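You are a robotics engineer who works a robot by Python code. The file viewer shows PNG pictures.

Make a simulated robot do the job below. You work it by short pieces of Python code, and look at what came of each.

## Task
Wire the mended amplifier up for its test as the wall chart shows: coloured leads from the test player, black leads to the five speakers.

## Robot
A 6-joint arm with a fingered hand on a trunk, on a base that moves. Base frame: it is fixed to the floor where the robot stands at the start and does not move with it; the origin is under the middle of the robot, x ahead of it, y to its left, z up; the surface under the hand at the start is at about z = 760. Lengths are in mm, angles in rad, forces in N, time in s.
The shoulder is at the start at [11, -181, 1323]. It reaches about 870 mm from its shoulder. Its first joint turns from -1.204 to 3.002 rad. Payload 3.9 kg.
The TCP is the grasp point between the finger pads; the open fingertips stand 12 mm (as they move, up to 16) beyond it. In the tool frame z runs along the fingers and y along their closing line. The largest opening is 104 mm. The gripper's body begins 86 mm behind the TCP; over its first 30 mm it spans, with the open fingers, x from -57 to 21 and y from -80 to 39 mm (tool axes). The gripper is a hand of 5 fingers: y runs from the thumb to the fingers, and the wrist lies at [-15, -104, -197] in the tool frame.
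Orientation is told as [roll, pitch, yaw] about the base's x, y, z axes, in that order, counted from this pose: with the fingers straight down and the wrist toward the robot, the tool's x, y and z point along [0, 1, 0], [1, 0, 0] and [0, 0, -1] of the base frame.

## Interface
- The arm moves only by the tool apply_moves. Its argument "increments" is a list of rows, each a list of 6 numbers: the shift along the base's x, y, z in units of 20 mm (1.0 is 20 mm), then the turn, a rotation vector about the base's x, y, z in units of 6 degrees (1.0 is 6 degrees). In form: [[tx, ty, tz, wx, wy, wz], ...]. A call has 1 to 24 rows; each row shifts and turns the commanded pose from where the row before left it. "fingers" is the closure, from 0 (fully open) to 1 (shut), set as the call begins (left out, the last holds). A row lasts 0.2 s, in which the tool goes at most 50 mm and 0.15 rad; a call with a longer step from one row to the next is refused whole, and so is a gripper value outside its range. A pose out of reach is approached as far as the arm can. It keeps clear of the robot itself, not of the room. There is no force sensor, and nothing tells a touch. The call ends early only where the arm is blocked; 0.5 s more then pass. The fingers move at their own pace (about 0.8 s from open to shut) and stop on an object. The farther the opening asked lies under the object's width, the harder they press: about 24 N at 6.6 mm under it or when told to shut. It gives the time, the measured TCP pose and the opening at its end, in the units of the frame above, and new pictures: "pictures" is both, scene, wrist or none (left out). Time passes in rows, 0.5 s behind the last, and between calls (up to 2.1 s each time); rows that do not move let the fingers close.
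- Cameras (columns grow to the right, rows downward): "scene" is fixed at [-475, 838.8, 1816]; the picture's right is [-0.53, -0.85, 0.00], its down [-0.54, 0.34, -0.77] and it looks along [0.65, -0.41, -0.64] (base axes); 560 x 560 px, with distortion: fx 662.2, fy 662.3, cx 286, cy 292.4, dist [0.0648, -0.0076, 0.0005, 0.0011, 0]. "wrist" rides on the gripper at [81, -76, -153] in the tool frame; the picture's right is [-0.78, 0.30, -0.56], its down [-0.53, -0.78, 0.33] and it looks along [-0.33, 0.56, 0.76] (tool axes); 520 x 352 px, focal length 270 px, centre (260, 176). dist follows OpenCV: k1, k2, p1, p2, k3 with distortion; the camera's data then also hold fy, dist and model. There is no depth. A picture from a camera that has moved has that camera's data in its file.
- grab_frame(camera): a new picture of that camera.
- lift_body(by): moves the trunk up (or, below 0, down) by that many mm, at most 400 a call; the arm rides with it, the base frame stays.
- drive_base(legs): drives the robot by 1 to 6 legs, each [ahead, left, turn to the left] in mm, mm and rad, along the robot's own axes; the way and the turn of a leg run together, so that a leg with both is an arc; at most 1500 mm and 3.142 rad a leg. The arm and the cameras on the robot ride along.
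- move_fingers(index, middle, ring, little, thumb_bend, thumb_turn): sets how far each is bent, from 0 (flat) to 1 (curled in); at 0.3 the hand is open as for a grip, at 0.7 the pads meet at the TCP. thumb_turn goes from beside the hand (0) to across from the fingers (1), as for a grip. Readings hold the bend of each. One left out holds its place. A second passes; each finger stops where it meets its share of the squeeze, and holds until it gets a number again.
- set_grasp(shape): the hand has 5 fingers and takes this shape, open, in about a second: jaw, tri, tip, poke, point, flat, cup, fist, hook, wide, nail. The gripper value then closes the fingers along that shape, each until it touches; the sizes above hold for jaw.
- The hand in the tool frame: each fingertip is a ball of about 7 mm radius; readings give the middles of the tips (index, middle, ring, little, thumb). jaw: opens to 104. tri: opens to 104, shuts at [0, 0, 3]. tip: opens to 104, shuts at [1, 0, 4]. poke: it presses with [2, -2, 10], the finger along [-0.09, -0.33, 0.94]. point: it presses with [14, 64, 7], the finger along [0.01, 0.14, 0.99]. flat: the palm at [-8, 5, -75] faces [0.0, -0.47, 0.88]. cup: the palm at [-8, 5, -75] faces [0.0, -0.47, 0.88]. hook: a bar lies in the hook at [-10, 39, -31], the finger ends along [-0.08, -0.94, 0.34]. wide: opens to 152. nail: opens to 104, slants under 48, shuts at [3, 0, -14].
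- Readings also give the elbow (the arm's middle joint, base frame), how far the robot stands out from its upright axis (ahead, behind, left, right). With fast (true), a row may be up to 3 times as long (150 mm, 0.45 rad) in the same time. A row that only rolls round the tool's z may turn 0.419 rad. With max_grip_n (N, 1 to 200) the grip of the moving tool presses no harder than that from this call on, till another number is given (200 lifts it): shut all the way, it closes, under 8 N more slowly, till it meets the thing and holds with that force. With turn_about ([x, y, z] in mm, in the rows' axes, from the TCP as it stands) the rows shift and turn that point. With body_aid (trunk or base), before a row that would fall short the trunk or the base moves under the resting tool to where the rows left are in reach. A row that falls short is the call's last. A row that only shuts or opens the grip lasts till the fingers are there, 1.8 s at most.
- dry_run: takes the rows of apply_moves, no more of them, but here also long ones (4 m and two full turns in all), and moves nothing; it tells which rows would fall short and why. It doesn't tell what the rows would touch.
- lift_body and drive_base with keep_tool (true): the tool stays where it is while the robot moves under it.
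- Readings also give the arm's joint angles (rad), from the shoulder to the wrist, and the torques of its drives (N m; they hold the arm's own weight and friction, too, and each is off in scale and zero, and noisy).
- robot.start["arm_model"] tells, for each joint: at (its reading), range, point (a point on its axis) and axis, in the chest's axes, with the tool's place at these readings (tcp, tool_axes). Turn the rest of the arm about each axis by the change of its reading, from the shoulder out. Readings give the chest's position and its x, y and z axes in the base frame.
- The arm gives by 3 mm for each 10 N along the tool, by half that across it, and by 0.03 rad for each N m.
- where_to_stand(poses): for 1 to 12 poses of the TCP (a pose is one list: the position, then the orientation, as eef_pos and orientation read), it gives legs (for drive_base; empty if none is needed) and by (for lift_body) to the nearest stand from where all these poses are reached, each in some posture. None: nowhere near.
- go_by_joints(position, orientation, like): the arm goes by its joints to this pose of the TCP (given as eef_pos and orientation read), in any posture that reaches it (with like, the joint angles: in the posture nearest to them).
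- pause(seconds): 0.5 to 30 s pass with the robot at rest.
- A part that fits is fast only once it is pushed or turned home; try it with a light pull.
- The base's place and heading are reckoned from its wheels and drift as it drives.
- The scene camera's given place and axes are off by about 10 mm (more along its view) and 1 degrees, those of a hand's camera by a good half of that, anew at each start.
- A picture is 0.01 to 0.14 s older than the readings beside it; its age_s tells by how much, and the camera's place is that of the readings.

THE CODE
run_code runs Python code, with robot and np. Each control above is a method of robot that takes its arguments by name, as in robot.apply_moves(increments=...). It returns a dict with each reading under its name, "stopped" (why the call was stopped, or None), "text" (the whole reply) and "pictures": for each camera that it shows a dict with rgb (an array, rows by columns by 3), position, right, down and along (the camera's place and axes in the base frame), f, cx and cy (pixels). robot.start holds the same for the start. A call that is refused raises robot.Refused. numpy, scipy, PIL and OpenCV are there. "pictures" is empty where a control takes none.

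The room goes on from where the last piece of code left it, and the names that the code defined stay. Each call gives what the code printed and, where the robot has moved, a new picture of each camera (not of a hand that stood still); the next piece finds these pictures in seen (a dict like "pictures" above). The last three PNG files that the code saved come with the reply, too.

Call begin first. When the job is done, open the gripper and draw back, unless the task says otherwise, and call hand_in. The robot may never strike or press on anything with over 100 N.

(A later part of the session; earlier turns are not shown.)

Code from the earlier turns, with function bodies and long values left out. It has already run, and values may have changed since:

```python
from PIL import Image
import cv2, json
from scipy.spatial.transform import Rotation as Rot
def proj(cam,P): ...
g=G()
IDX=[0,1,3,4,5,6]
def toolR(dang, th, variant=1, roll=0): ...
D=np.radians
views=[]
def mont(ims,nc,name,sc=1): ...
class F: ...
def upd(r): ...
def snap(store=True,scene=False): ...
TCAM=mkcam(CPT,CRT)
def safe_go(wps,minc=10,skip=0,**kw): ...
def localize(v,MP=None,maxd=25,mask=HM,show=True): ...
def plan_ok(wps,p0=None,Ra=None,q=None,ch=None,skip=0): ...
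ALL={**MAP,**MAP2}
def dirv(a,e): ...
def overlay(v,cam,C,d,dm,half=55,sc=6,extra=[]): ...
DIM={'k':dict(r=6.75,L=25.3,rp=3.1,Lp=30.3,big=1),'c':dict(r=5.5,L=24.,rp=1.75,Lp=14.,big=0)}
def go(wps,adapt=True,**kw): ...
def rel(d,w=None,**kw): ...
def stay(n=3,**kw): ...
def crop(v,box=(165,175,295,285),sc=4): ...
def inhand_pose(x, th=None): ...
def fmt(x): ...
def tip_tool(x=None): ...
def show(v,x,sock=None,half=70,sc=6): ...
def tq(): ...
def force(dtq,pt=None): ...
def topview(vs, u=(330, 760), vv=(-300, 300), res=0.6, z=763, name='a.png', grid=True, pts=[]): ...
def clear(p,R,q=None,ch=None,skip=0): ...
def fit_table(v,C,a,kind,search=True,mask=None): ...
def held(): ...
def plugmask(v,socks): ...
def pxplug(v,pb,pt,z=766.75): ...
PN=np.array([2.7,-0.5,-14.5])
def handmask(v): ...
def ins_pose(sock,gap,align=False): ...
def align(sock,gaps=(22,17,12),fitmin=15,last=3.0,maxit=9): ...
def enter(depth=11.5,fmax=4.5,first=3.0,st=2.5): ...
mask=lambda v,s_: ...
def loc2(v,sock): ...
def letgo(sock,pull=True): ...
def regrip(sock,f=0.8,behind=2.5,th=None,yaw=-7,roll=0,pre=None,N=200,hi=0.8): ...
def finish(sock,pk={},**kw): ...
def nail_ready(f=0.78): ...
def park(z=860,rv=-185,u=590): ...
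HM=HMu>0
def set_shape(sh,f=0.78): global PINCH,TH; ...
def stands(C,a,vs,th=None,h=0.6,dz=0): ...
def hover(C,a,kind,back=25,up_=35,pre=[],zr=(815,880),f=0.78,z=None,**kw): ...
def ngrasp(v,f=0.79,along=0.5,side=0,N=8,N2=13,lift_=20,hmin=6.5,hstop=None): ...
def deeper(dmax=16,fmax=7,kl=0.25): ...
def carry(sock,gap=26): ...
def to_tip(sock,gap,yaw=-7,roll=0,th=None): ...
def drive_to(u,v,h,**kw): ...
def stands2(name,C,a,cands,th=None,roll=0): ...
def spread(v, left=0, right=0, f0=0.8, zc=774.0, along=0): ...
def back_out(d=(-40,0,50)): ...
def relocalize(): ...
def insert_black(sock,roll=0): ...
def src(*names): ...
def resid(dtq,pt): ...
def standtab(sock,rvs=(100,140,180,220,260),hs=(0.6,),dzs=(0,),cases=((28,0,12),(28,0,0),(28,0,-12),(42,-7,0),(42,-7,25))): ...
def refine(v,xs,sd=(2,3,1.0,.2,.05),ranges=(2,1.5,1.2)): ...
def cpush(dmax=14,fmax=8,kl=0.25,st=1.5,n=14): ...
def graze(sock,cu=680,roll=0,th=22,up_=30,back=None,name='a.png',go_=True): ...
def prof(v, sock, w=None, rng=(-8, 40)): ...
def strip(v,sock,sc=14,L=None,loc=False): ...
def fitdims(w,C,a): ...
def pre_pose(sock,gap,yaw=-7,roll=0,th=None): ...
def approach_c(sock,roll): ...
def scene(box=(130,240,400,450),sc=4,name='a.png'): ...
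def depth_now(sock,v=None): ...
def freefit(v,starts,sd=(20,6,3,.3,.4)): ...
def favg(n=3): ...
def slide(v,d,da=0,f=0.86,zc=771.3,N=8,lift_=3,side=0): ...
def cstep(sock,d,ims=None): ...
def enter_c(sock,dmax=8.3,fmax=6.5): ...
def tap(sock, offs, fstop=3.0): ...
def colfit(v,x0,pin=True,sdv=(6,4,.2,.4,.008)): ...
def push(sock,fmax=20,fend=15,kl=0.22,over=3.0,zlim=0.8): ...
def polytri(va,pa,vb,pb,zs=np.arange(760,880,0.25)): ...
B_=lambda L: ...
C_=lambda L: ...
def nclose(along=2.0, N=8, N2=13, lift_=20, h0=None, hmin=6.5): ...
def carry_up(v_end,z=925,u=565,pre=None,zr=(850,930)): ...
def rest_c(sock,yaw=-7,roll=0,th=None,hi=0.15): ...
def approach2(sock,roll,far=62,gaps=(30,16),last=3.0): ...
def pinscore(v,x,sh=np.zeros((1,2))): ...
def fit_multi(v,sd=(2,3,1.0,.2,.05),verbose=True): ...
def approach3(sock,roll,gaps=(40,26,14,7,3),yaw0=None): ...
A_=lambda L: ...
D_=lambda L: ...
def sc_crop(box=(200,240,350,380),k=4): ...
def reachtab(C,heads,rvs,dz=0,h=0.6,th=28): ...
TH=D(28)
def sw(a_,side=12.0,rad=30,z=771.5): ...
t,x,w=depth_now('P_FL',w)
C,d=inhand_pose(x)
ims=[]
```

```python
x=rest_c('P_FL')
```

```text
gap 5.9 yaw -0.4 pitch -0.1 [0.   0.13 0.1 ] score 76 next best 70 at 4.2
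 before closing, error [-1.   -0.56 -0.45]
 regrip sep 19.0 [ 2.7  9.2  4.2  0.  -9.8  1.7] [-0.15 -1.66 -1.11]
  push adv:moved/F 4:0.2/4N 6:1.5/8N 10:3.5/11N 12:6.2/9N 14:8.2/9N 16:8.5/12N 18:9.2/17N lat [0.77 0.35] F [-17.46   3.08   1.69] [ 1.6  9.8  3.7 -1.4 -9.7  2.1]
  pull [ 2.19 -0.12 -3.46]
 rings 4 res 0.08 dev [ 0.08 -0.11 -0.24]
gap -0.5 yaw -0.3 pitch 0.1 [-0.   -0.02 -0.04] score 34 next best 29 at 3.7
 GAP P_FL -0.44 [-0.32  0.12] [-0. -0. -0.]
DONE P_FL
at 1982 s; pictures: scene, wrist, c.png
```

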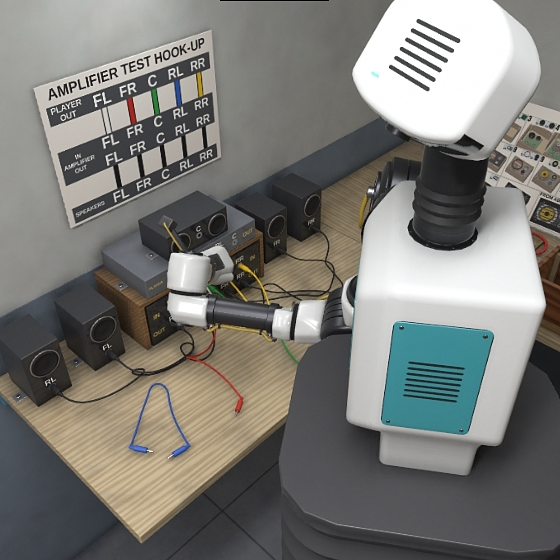

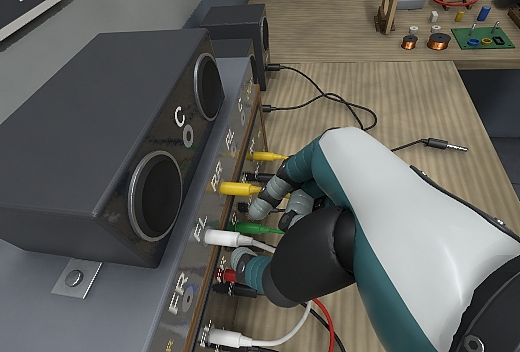

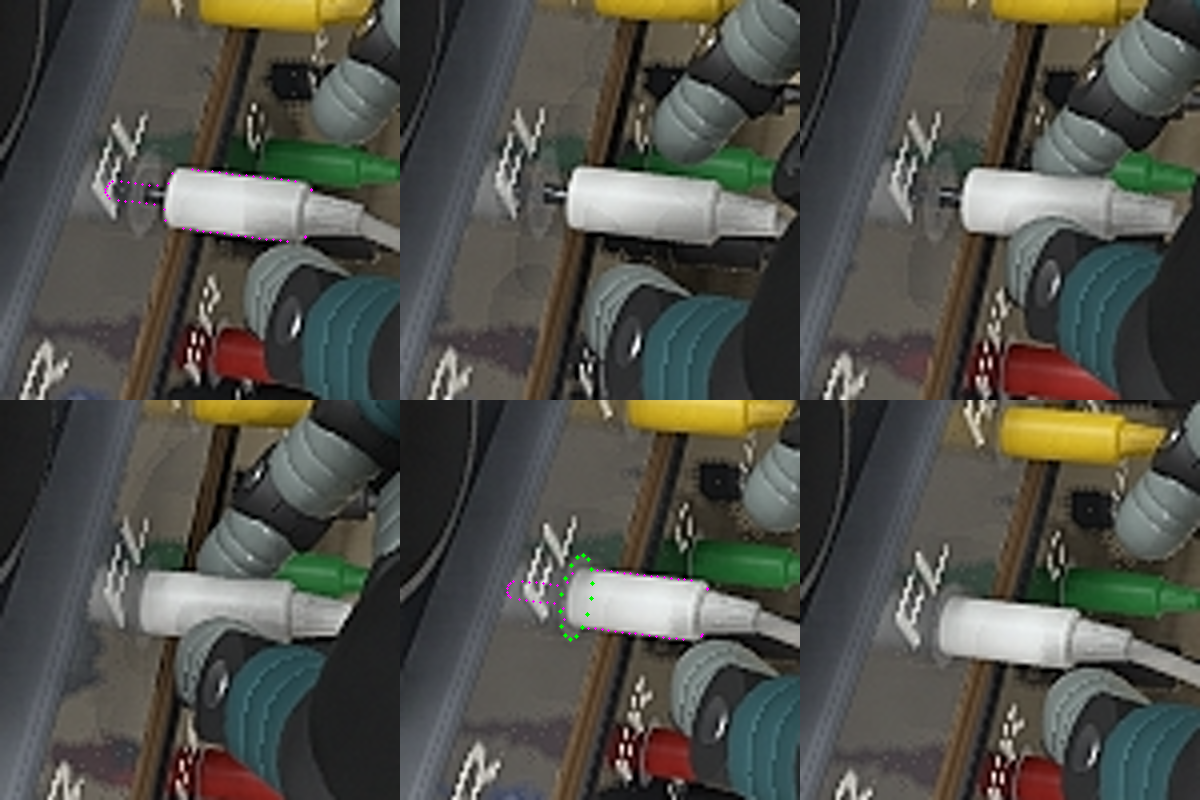

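```python
back_out((-70,10,15));reachtab([423,357],(100,120,140),(60,85,110))
set_shape('nail')
v=hover(np.array([423,357,765.5]),D(120),'c',zr=(860,940));print(g.tgt)
```

```text
rv   60  0.33  0.50  0.58
rv   85  0.40  0.54  0.65
rv  110  0.47  0.48  0.60
path q 0.28 (33.3, 6, 5) [array([533., 281., 903.]), array([483., 310., 860.]), array([434., 339., 811.]), array([434., 339., 786.])]
table fit [425.03 350.14] 120.7 deg score 37.9
(array([425.03, 350.14, 765.5 ]), np.float64(2.106777667292033), 'c')
at 1993 s; pictures: scene, wrist, a.png
```

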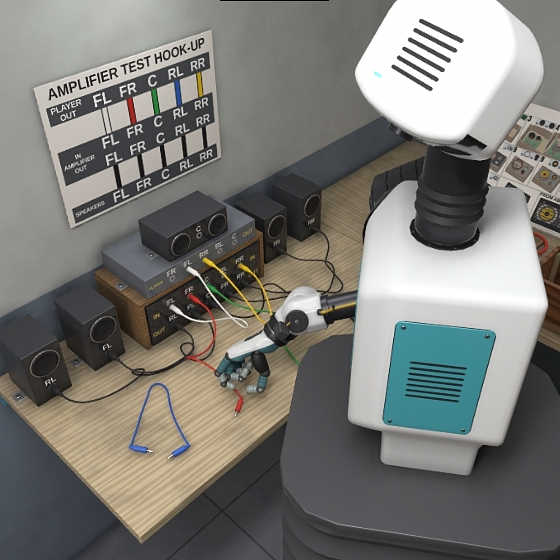

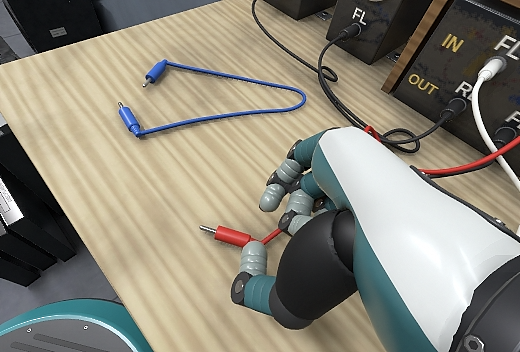

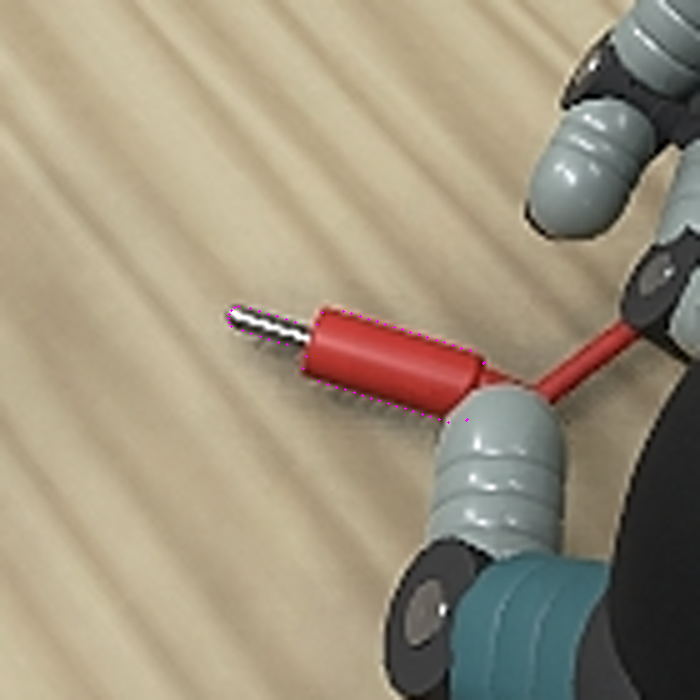

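```python
v=ngrasp(v,f=0.8,along=2);print(g.r['opening'],g.ih0)
```

```text
table fit [424.23 351.24] 120.6 deg score 31.7
 down 11.4/11.0/0.6N 10.1/10.3/-2.2N 8.9/9.2/-0.2N 7.7/8.8/2.9N
 shut [  3.4   8.5 -13.6   3.4 -13.4 -14.1]
 on bench C [-1.79  1.   11.05] yaw 0.0 pitch -0.1 pinch [-3.5   2.45 13.83]
 lifted [  4.2   7.4 -12.9   2.6 -13.  -14.7]
multi score 37.0 C [-1.75  3.78 11.01] yaw 2.6 pitch -0.2 pin 0.74
3.7 [-1.79  1.   11.05  0.   -0.  ]
at 2002 s; pictures: scene, wrist, b.png
```

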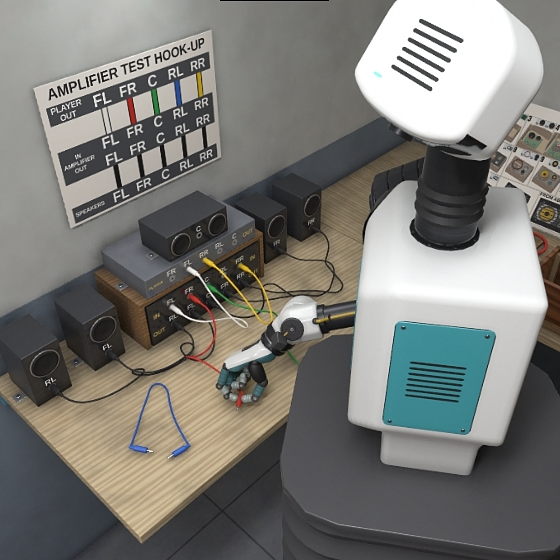

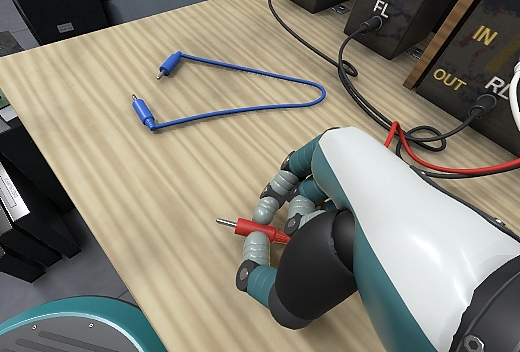

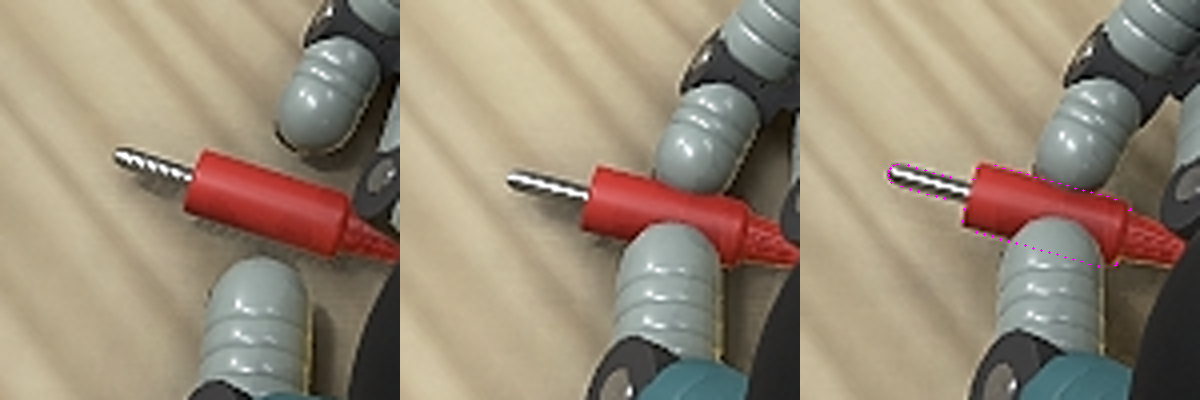

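```python
g.ih0[2]=10.5
carry_up(300,z=935,u=560,zr=(880,935));drive_to(15,468,0.6,keep_tool=True);held();print(g.r['opening'])
for r_ in (0,-10,-15,-20):
    g.roll=D(r_);p,R=ins_pose('P_FR',-9,True);print(r_,clear(p,R,None,None,2))
```

```text
path q 0.17 (45.9, 6, 5) [array([426., 353., 824.]), array([493., 327., 880.]), array([560., 300., 935.])]
    [431. 351. 831.] 115 [  4.2   7.4 -12.9   2.6 -13.  -14.7] 3.7
    [456. 341. 850.] 93 [  4.2   7.4 -12.9   2.6 -13.  -14.7] 3.7
    [480. 331. 869.] 71 [  4.2   7.4 -12.9   2.6 -13.  -14.7] 3.7
    [505. 322. 889.] 49 [  4.2   7.4 -12.9   2.6 -13.  -14.7] 3.7
    [527. 313. 909.] 27 [  4.2   7.4 -12.9   2.6 -13.  -14.7] 3.7
    [554. 302. 929.] 6 [  4.2   7.4 -12.9   2.6 -13.  -14.7] 3.7
    [560. 299. 935.] -0 [  4.2   7.4 -12.9   2.6 -13.  -14.7] 3.7
base [ 16.83 466.76   0.6 ] tcp [559.72 298.57 935.23]
3.7
0 (2.6, 2, 23)
-10 (6.0, 50, 1)
-15 (6.0, 50, 1)
-20 (6.0, 50, 1)
at 2013 s; pictures: scene, wrist, c.png
```

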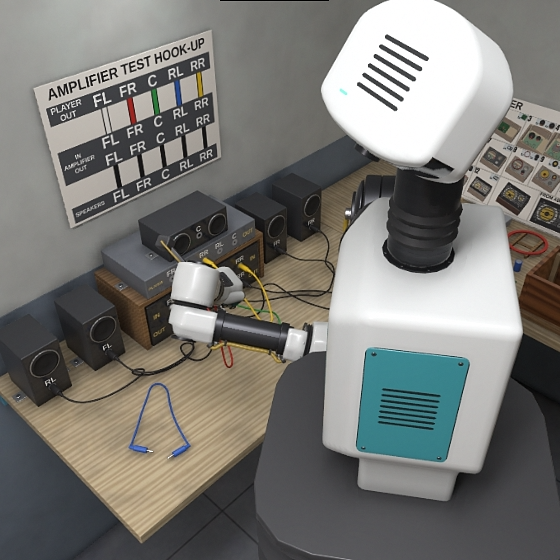

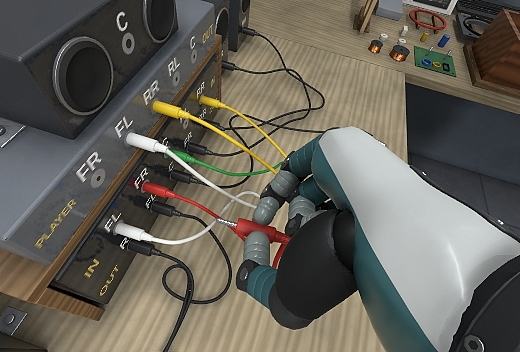

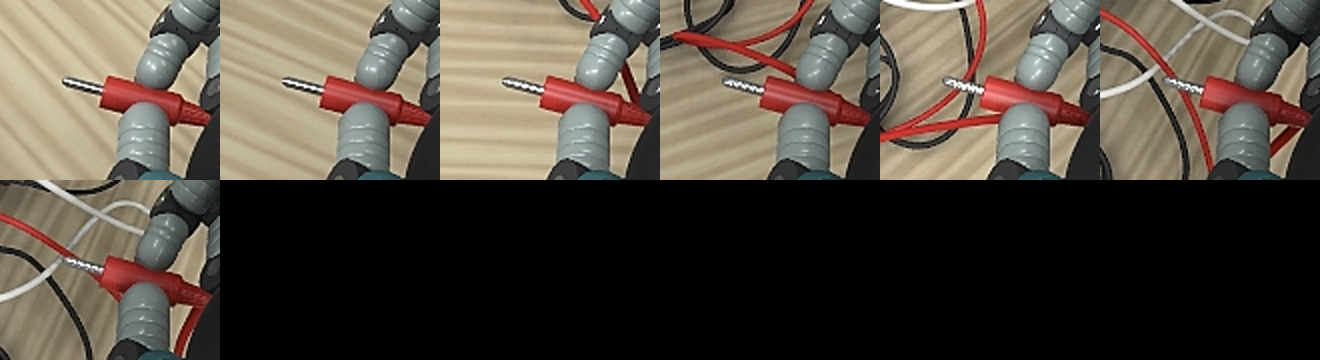

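```python
def approach4(sock,roll,gaps=(40,26,14,7,3)):
    g.roll=D(roll);held();S=ALL[sock];MP={n:P for n,P in ALL.items() if n not in g.done};ims=[];hist=[];cum=np.zeros(3);xs=[]
    p,R=ins_pose(sock,gaps[0]+14,True);safe_go([(p,R)],skip=2,minc=2,step=12,hold=2)
    for k,nxt in enumerate(list(gaps)+[gaps[-1]]):
        v=snap();x1=fit_multi(v,verbose=False);xs.append(x1);x=np.median(xs[-4:],0) if k>=2 else x1;g.ih=x
        M=handmask(v).astype(np.uint8);C,d=inhand_pose(x);a,b=proj(TCAM,[C-d*20,tip_tool()]);cv2.line(M,tuple(np.round(a).astype(int)),tuple(np.round(b).astype(int)),1,13)
        o=localize(v,MP,mask=(M>0)|HM|plugmask(v,g.done),show=False,maxd=12) if k<3 else None;n=len(o or [])
        if not o: v['pm'],v['Rm']=v['p'],v['R']
        hist.append((v,cum.copy(),1+n))
        P=sum(wt*(w['pm']+cum-c) for w,c,wt in hist)/sum(h[2] for h in hist);R=Rot.from_matrix([w['Rm'] for w,c,wt in hist]).mean().as_matrix()
        tip=P+R@tip_tool()-S;dd=R@d
        print('  ',fmt(x1),'sc %.0f rings %d'%(v['score'],n),'tip-sock',tip,'dir %.1f %.1f'%(np.degrees(np.arctan2(dd[1],dd[0])),np.degrees(np.arcsin(dd[2]))))
        if v['score']<22: Image.fromarray(show(v,x,sock,55,6)).save('a.png');raise RuntimeError('poor fit')
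        ims.append(show(v,x,sock,40,4));dl=-tip-[nxt,0,0]
        if k==len(gaps) and np.linalg.norm(dl)<0.4: break
        if k<2 and np.degrees(np.arccos(dd[0]))>3.5:
            w_=np.cross(dd,[1,0,0]);arm=R@tip_tool();rel(dl+arm-Rot.from_rotvec(w_).as_matrix()@arm,w_,step=6,hold=2);hist=[];cum=np.zeros(3);continue
        rel(dl,step=6,hold=1);cum+=dl
    g.dep=-gaps[-1];g.T0=(tq()+np.array(stay(1)['joint torques'])[IDX])/2;g.off=0;g.dir=dd
    mont(ims,3,'a.png');print(clear(g.cp+[13,0,0],g.cR,g.q,None,2),'op',g.r['opening']);return v
v=relocalize();g.ih=fit_multi(v);v=approach4('P_FR',-15)
```

```text
loc 4 rings shift [-0.05  0.33] 0.07 deg res 0.09 view dev [-0.   0.   0.6] vs cmd [0.71 0.8  0.22] [-0.06 -0.06  0.05]
multi score 32.9 C [-1.7   3.6  10.49] yaw 2.5 pitch -0.1 pin 0.75
   C [-1.62  3.55 10.47] yaw 2.6 pitch -0.2 sc 33 rings 3 tip-sock [-53.39  -0.2   -0.01] dir 0.3 -0.0
   C [-1.63  3.54 10.46] yaw 2.8 pitch -0.2 sc 35 rings 3 tip-sock [-39.69   0.27   0.2 ] dir 0.5 -0.1
   C [-1.7   3.56 10.47] yaw 2.5 pitch -0.1 sc 33 rings 2 tip-sock [-25.96   0.14  -0.04] dir 0.3 -0.0
   C [-1.7   3.53 10.48] yaw 2.5 pitch -0.0 sc 34 rings 0 tip-sock [-14.12   0.08  -0.01] dir 0.3 0.0
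   C [-1.72  3.65 10.52] yaw 2.8 pitch -0.0 sc 30 rings 0 tip-sock [-7.11  0.07  0.  ] dir 0.4 0.1
   C [-2.16  3.59 10.46] yaw 2.8 pitch -0.3 sc 28 rings 0 tip-sock [-3.1   0.04 -0.04] dir 0.4 0.1
(6.0, 50, 1) op 3.7
at 2021 s; pictures: scene, wrist, a.png
```

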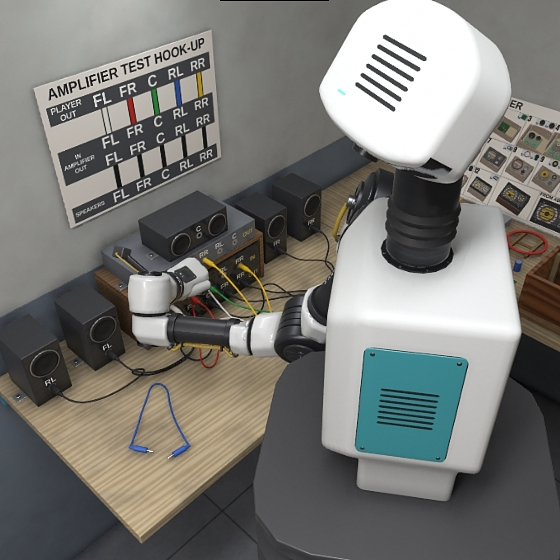

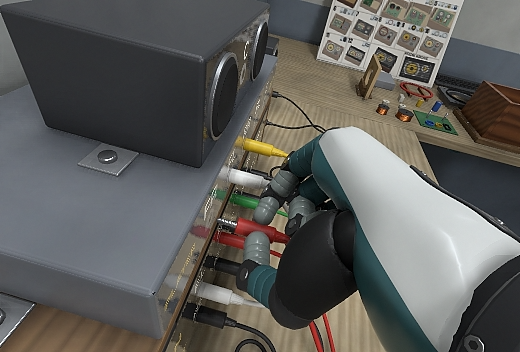

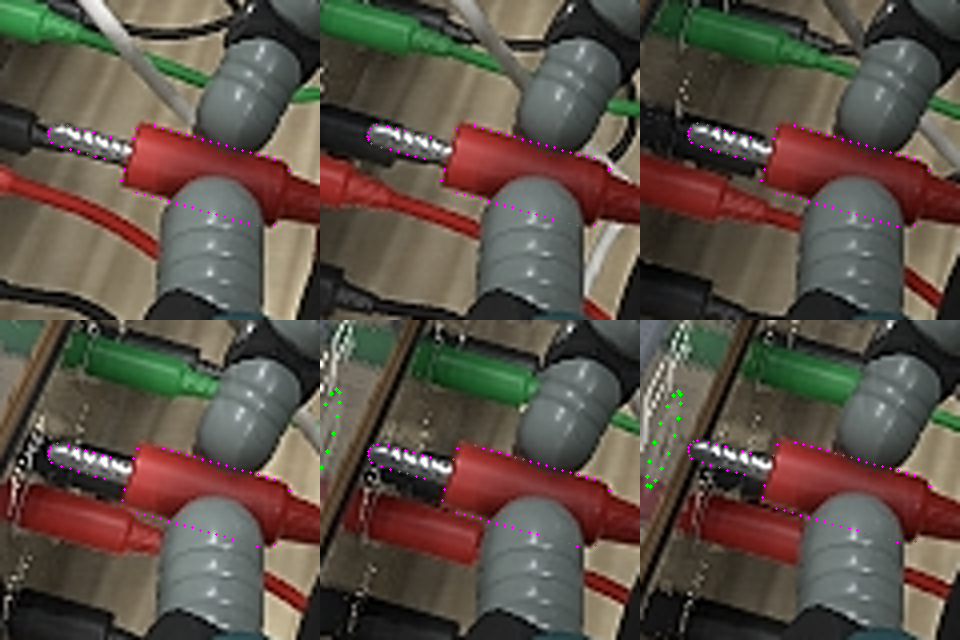

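```python
def wiggle(sock,dmax=7.8,fmax=5.6,n=10,smax=2.0):
    ims=[];s=1;lat=np.zeros(2)
    for i in range(n):
        f=g.f;dl=np.clip((f[1:]+[0,0.0]*1)*0.25,-.35,.35)*(-f[0]>1.5);lat+=dl
        adv=1.2 if -f[0]<3 else 0.7 if -f[0]<4.5 else 0
        f,r=cstep(sock,[adv,dl[0],dl[1]+s*(0.35 if i==0 else 0.7)],ims);s=-s
        sl=g.ih[0]-views[-1]['x'][0]
        if r>dmax or -f[0]>fmax or sl>smax: break
    mont(ims,4,'b.png');print('lat',lat,g.tips[[0,4]].ravel())
ok=tap('P_FR',(0,-2,2,-4));print(ok)
if ok: wiggle('P_FR')
```

```text
offset 0
[4.6 0.  0. ] dep 1.6 real 0.6 F [-0.65  0.46  0.02] slip 0.0 yaw 2.2 op 3.7
[1.6 0.  0. ] dep 3.2 real 1.8 F [-1.55  0.84 -0.23] slip -0.3 yaw 2.8 op 3.4
offset -2
[4.1 0.  0. ] dep 1.6 real -0.6 F [-2.37  0.04  0.29] slip -0.3 yaw 2.0 op 3.4
[1.6 0.  0. ] dep 3.2 real -0.6 F [-2.91 -0.36 -0.2 ] slip -1.9 yaw -4.8 op 2.6
offset 2
[4.1 0.  0. ] dep 1.6 real -0.7 F [-1.73  1.23  0.7 ] slip -1.5 yaw -4.9 op 2.7
[1.6 0.  0. ] dep 3.2 real 1.1 F [-2.24  0.81  0.49] slip -1.0 yaw -1.7 op 2.7
offset -4
[4.1 0.  0. ] dep 1.6 real 1.6 F [-0.72  0.3   0.13] slip 1.1 yaw -3.4 op 2.7
[1.6 0.  0. ] dep 3.2 real 2.2 F [-3.5  -0.6  -0.23] slip 0.8 yaw 3.3 op 2.9
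False
at 2036 s; pictures: scene, wrist, b.png
```

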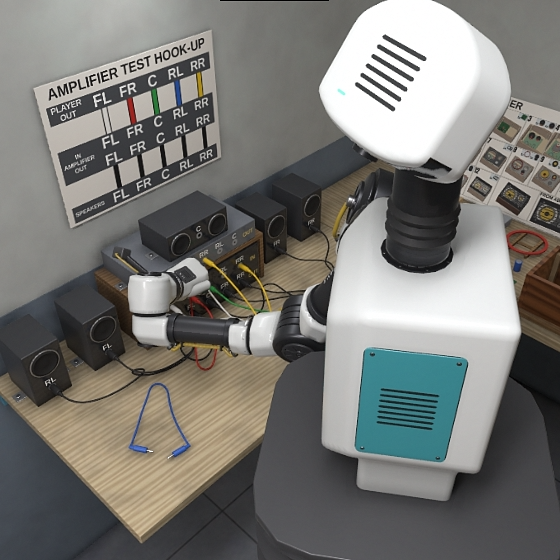

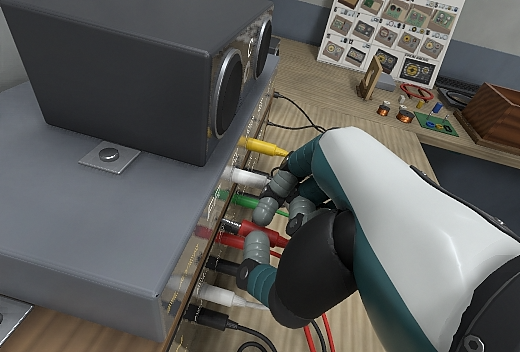

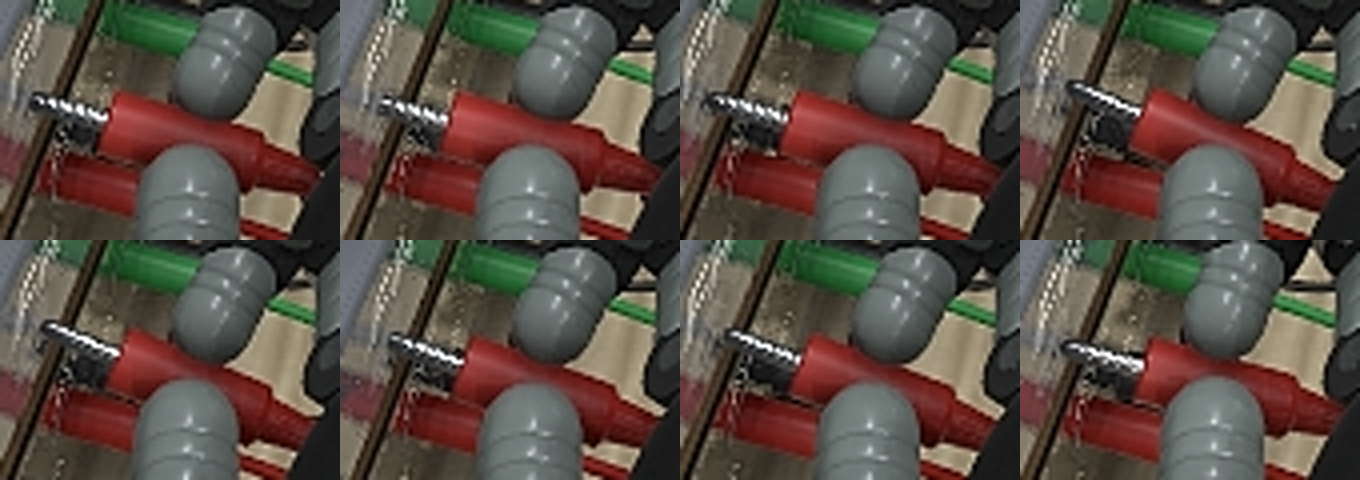

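```python
safe_go([(g.cp+[-25,0,3],g.cR)],step=8,minc=0,skip=2);held();safe_go([(g.cp+[-60,25,5],toolR(0,TH))],step=15,minc=2,skip=2);held();print(g.r['opening'],g.cp)
reachtab([490,345],(0,20,40,60,90),(122,160))
reachtab([470,345],(0,20,40,60,90),(122,160))
v=snap();g.ih=fit_multi(v)
```

```text
1.9 [579.22 303.67 909.52]
rv  122  0.06  0.11  0.20  0.31  0.49
rv  160  0.14  0.19  0.29  0.40  0.42
rv  122  0.03  0.08  0.17  0.29  0.47
rv  160  0.11  0.17  0.27  0.39  0.41
multi score 28.7 C [-4.3   5.13 10.46] yaw -2.4 pitch -0.3 pin 0.68
at 2039 s; pictures: scene, wrist
```

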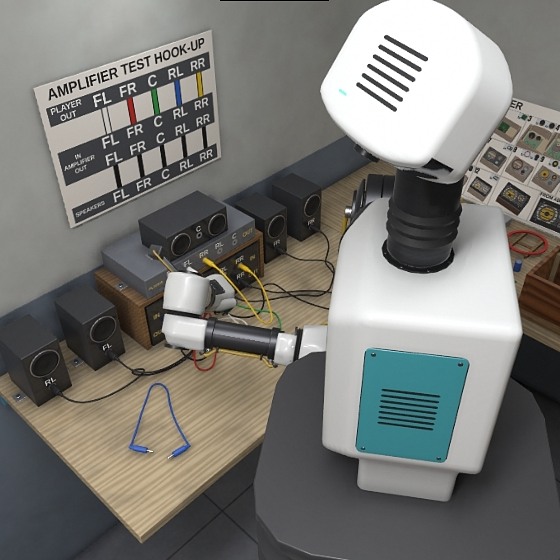

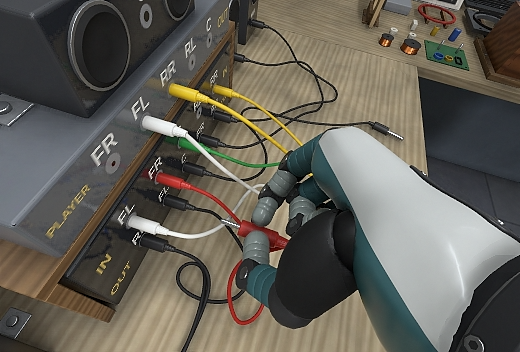

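```python
R=toolR(D(80),TH);pl=lambda z:np.array([470,360,z])-R@PN
wps=[(np.array([520,345,830.]),toolR(D(25),TH)),(pl(790),R),(pl(774),R)]
print(plan_ok(wps,skip=2));go(wps,step=22,rstep=0.12);print(g.r['opening'],g.tips[[0,4]].ravel());v=snap();Image.fromarray(crop(v)).save('a.png')
```

```text
(np.float64(0.18780803009975677), (6.8, 6, 5), array([-0.47,  0.33,  0.  ,  1.61, -0.12, -0.39,  1.3 ]))
1.9 [  4.9   7.5 -12.7   2.5 -11.7 -15.4]
at 2043 s; pictures: scene, wrist, a.png
```

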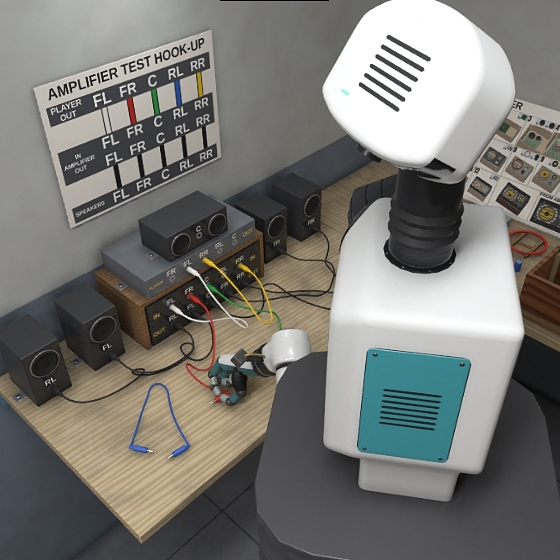

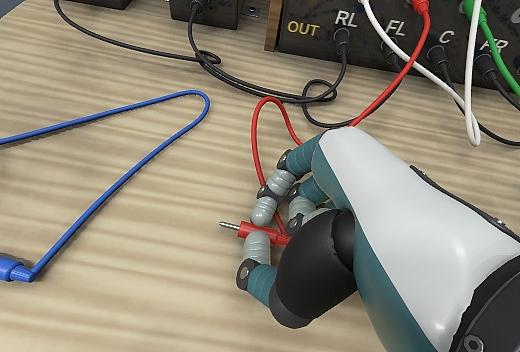

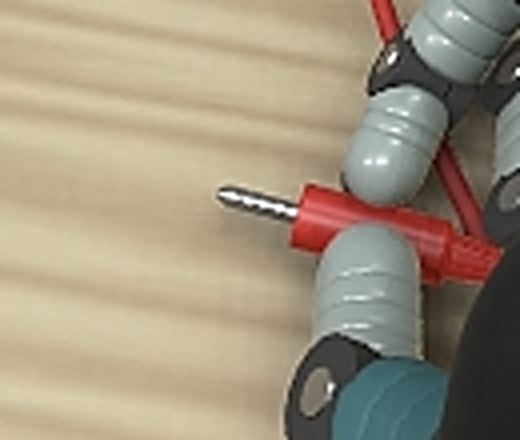

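```python
R=toolR(D(120),TH);pl=lambda z:np.array([435,368,z])-R@PN
go([(g.cp+[0,0,8],g.cR),(pl(782),R),(pl(773),R)],step=12,rstep=0.1);T=tq()
for i in range(3):
    rel([0,0,-1.2],tol=7);f_=force(tq()-T,PN);print(f_,g.r['opening'])
    if f_[2]>2.5: break
stay(3,fingers=0.8);g.hold=False;rel([0,0,10],step=5);rel(-dirv(D(120),0)*22+[0,0,22],hold=2);v=snap();C,a=fit_table(v,np.array([436,368,765.5]),D(120),'c');g.tgt=(C,a,'c')
Image.fromarray(overlay(v,v['cam'],C,dirv(a,0),DIM['c'],70,5)).save('a.png')
```

```text
[-0.15 -0.36  2.27] 1.0
[-1.11 -1.88  6.72] 1.5
table fit [434.41 372.42] 121.7 deg score 12.6
at 2050 s; pictures: scene, wrist, a.png
```

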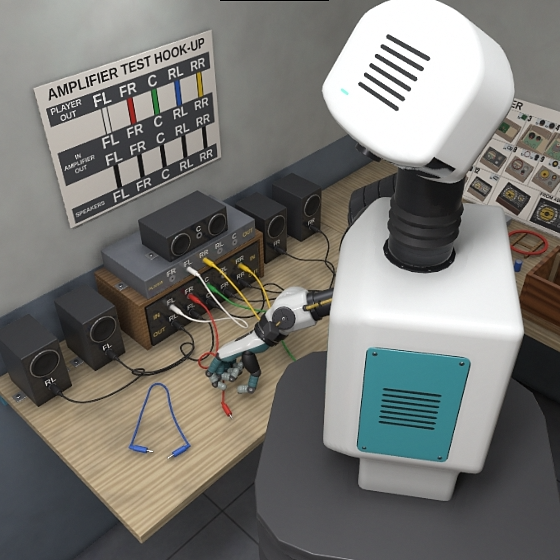

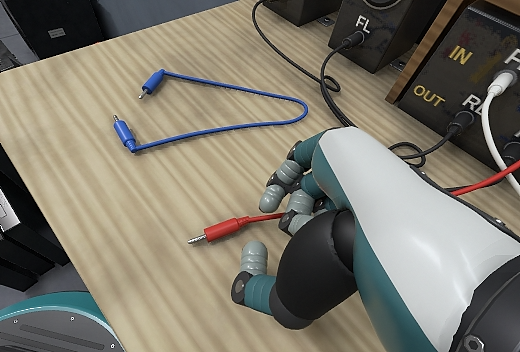

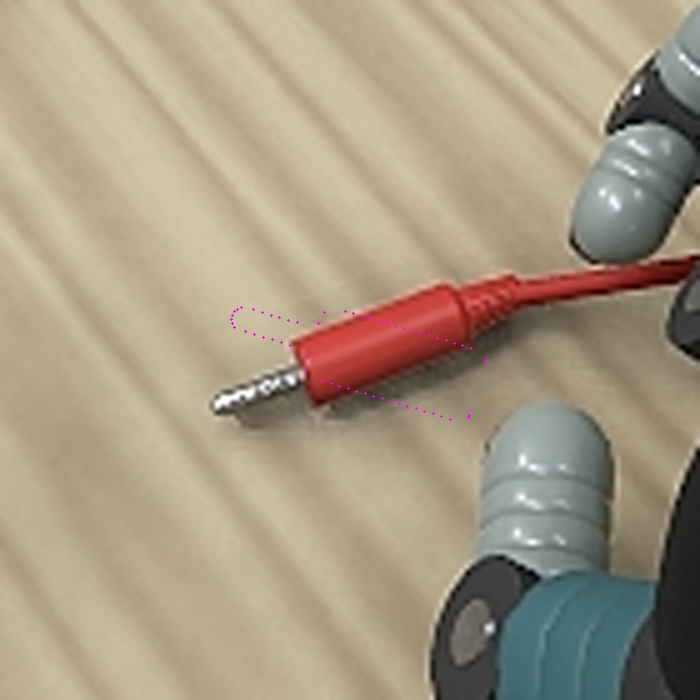

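```python
C,a=pxplug(v,(222,229),(189,243),765.5);C,a=fit_table(v,C,a,'c');v=hover(C,a,'c')
v=ngrasp(v,f=0.8,along=2);print(g.r['opening'],g.ih0)
```

```text
[435.03 375.59 765.5 ] 163.93997171009937
table fit [434.9  376.57] 162.8 deg score 34.4
path q 0.48 (33.3, 6, 5) [array([450., 362., 815.]), array([455., 371., 811.]), array([455., 371., 786.])]
table fit [432.38 377.55] 163.2 deg score 3.2
table fit [432.11 377.38] 165.7 deg score 2.9
 down 11.2/11.4/0.5N 10.1/11.4/1.5N 9.2/9.8/0.2N 8.1/9.7/1.6N 6.9/9.3/3.7N
 shut [  5.2   5.3 -12.3   3.5  -6.  -14.8]
 on bench C [-3.15  1.   10.58] yaw 0.0 pitch 0.4 pinch [-2.52  0.35 14.01]
 lifted [  4.    1.7 -14.    1.7  -7.1 -15.2]
multi score 3.1 C [-0.44 -0.61 10.58] yaw -5.0 pitch 0.4 pin 0.03
Traceback (most recent call last):
  File "code266", line 2, in <module>
    v=ngrasp(v,f=0.8,along=2);print(g.r['opening'],g.ih0)
  File "code81", line 31, in ngrasp
    mont([crop(w,(190,175,290,275)) for w in (v1,v2)]+[show(v3,g.ih,None,50,4)],3,'b.png');held();return v3
                                                                                           ~~~~^^
  File "code55", line 3, in held
    if abs(g.tips[0][1]-g.tips[4][1])<14: raise RuntimeError('lost it')
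                                          ^^^^^^^^^^^^^^^^^^^^^^^^^^^^^
RuntimeError: lost it
at 2065 s; pictures: scene, wrist, a.png, b.png
```

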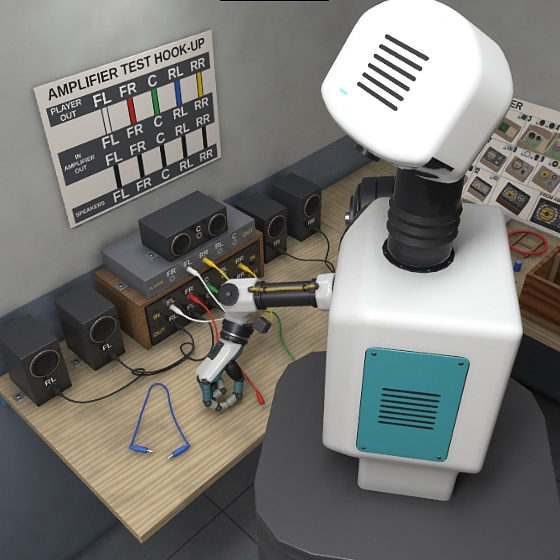

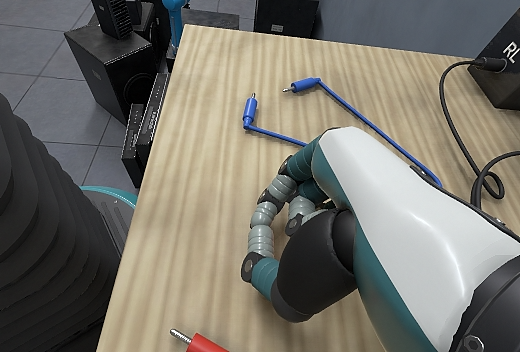

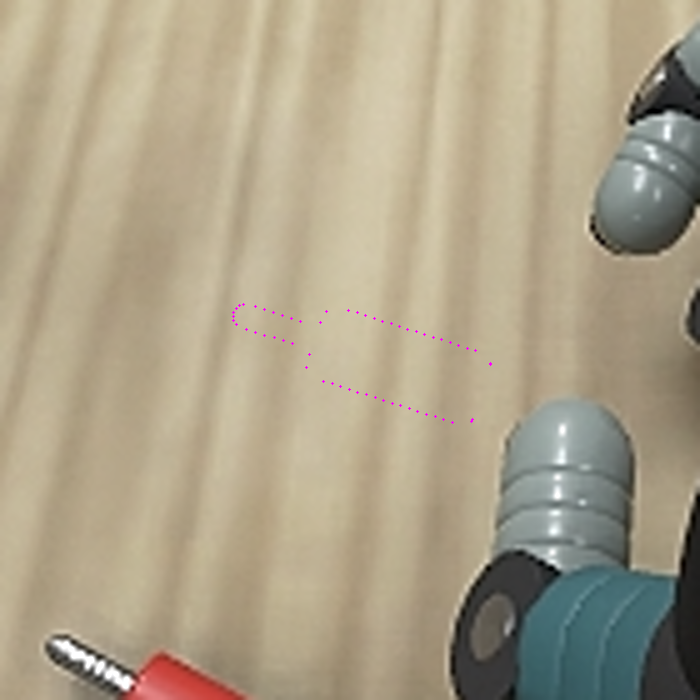

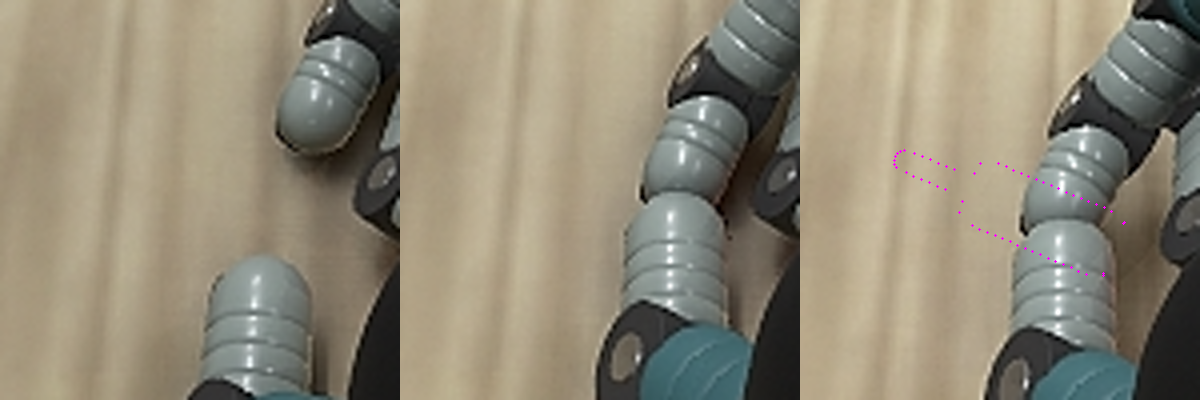

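```python
g.hold=False;stay(3,fingers=0.8);rel([0,0,45],step=15);rel([0,-55,0],hold=2);v=snap();topview([v],u=(340,640),vv=(150,450),res=0.4,z=765,name='a.png')
pause_=upd(robot.pause(seconds=2));w=snap();topview([w],u=(340,640),vv=(150,450),res=0.4,z=765,name='b.png')
```

```text
at 2071 s; pictures: scene, wrist, a.png, b.png
```

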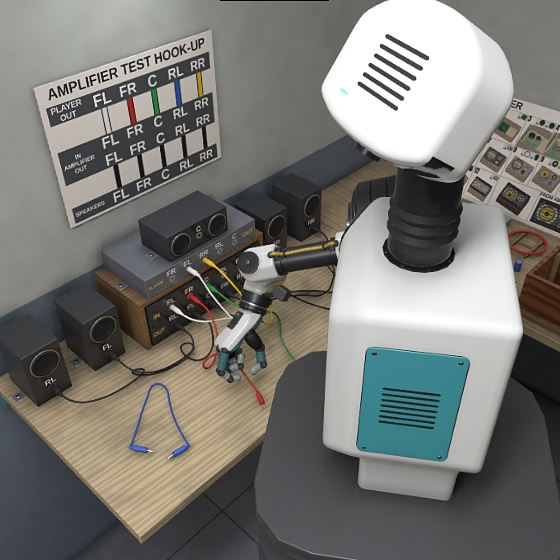

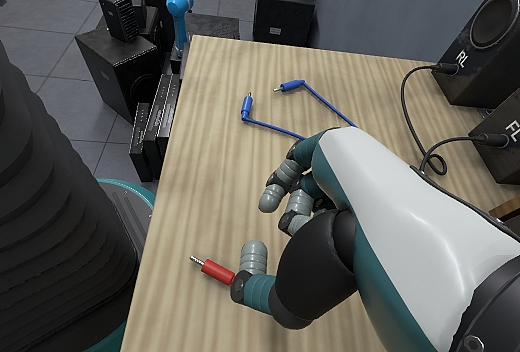

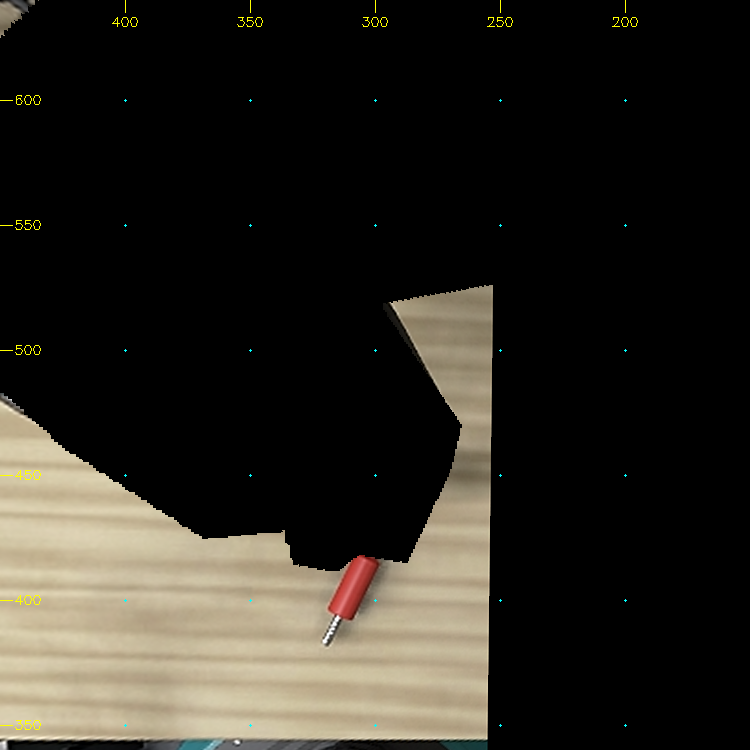

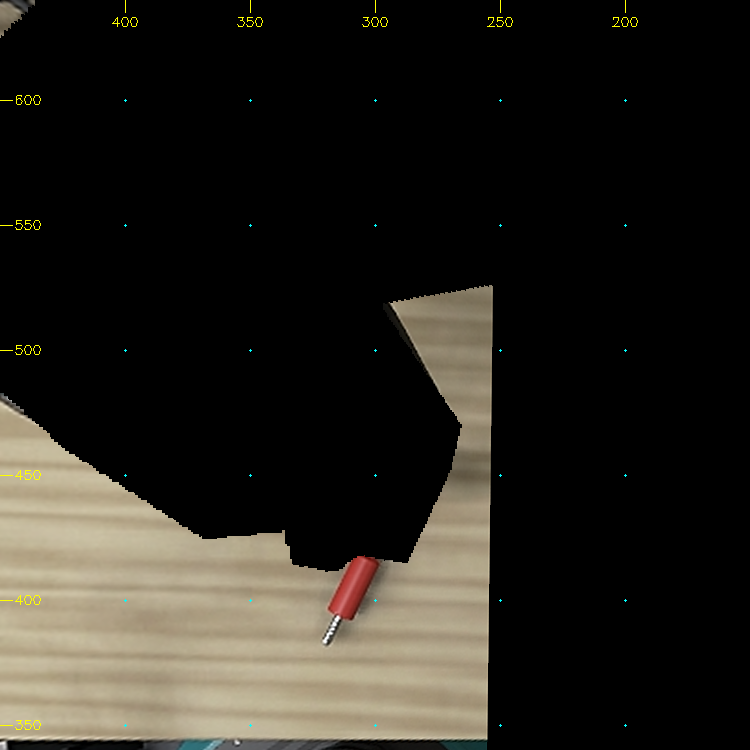

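```python
drive_to(15,420,0.6,keep_tool=True);v=snap();C,a=fit_table(v,np.array([405,309,765.5]),D(155),'c');v=hover(C,a,'c')
```

```text
base [ 12.41 424.72   0.61] tcp [429.77 324.1  817.63]
table fit [406.1 307.7] 154.6 deg score 30.6
path q 0.74 (33.3, 6, 5) [array([427., 312., 815.]), array([425., 299., 811.]), array([425., 299., 786.])]
table fit [405.77 308.41] 154.5 deg score 37.8
at 2074 s; pictures: scene, wrist, a.png
```

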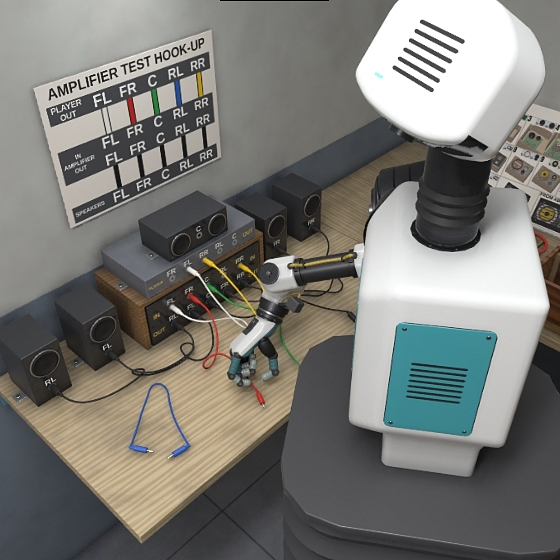

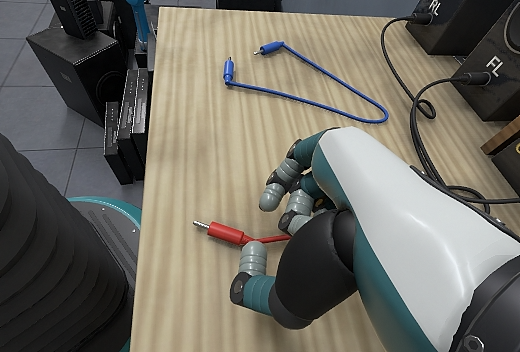

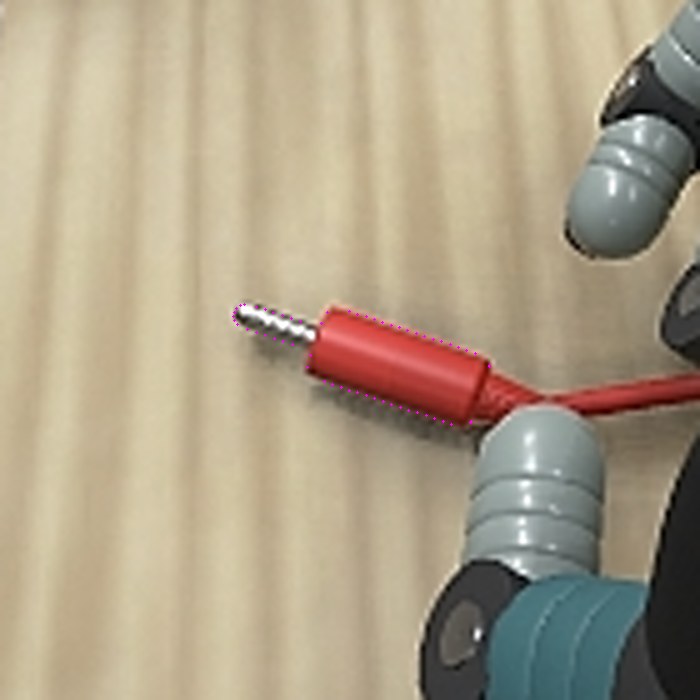

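```python
v=ngrasp(v,f=0.8,along=1.5,N2=11);print(g.r['opening'],g.ih0)
```

```text
table fit [404.02 307.18] 152.7 deg score 29.8
 down 11.5/12.1/0.2N 10.5/10.6/0.4N 9.3/9.4/1.2N 8.2/8.2/0.7N 7.0/8.2/3.9N
 shut [  3.8   7.3 -14.6   2.8 -13.3 -14.7]
 on bench C [-3.67  1.   11.6 ] yaw 0.0 pitch -0.0 pinch [-3.96  3.   14.48]
 lifted [  4.    8.2 -13.    1.9 -12.7 -15.2]
multi score 29.5 C [-0.65  3.47 11.55] yaw 5.7 pitch -0.1 pin 0.58
4.0 [-3.67  1.   11.6   0.   -0.  ]
at 2085 s; pictures: scene, wrist, b.png
```

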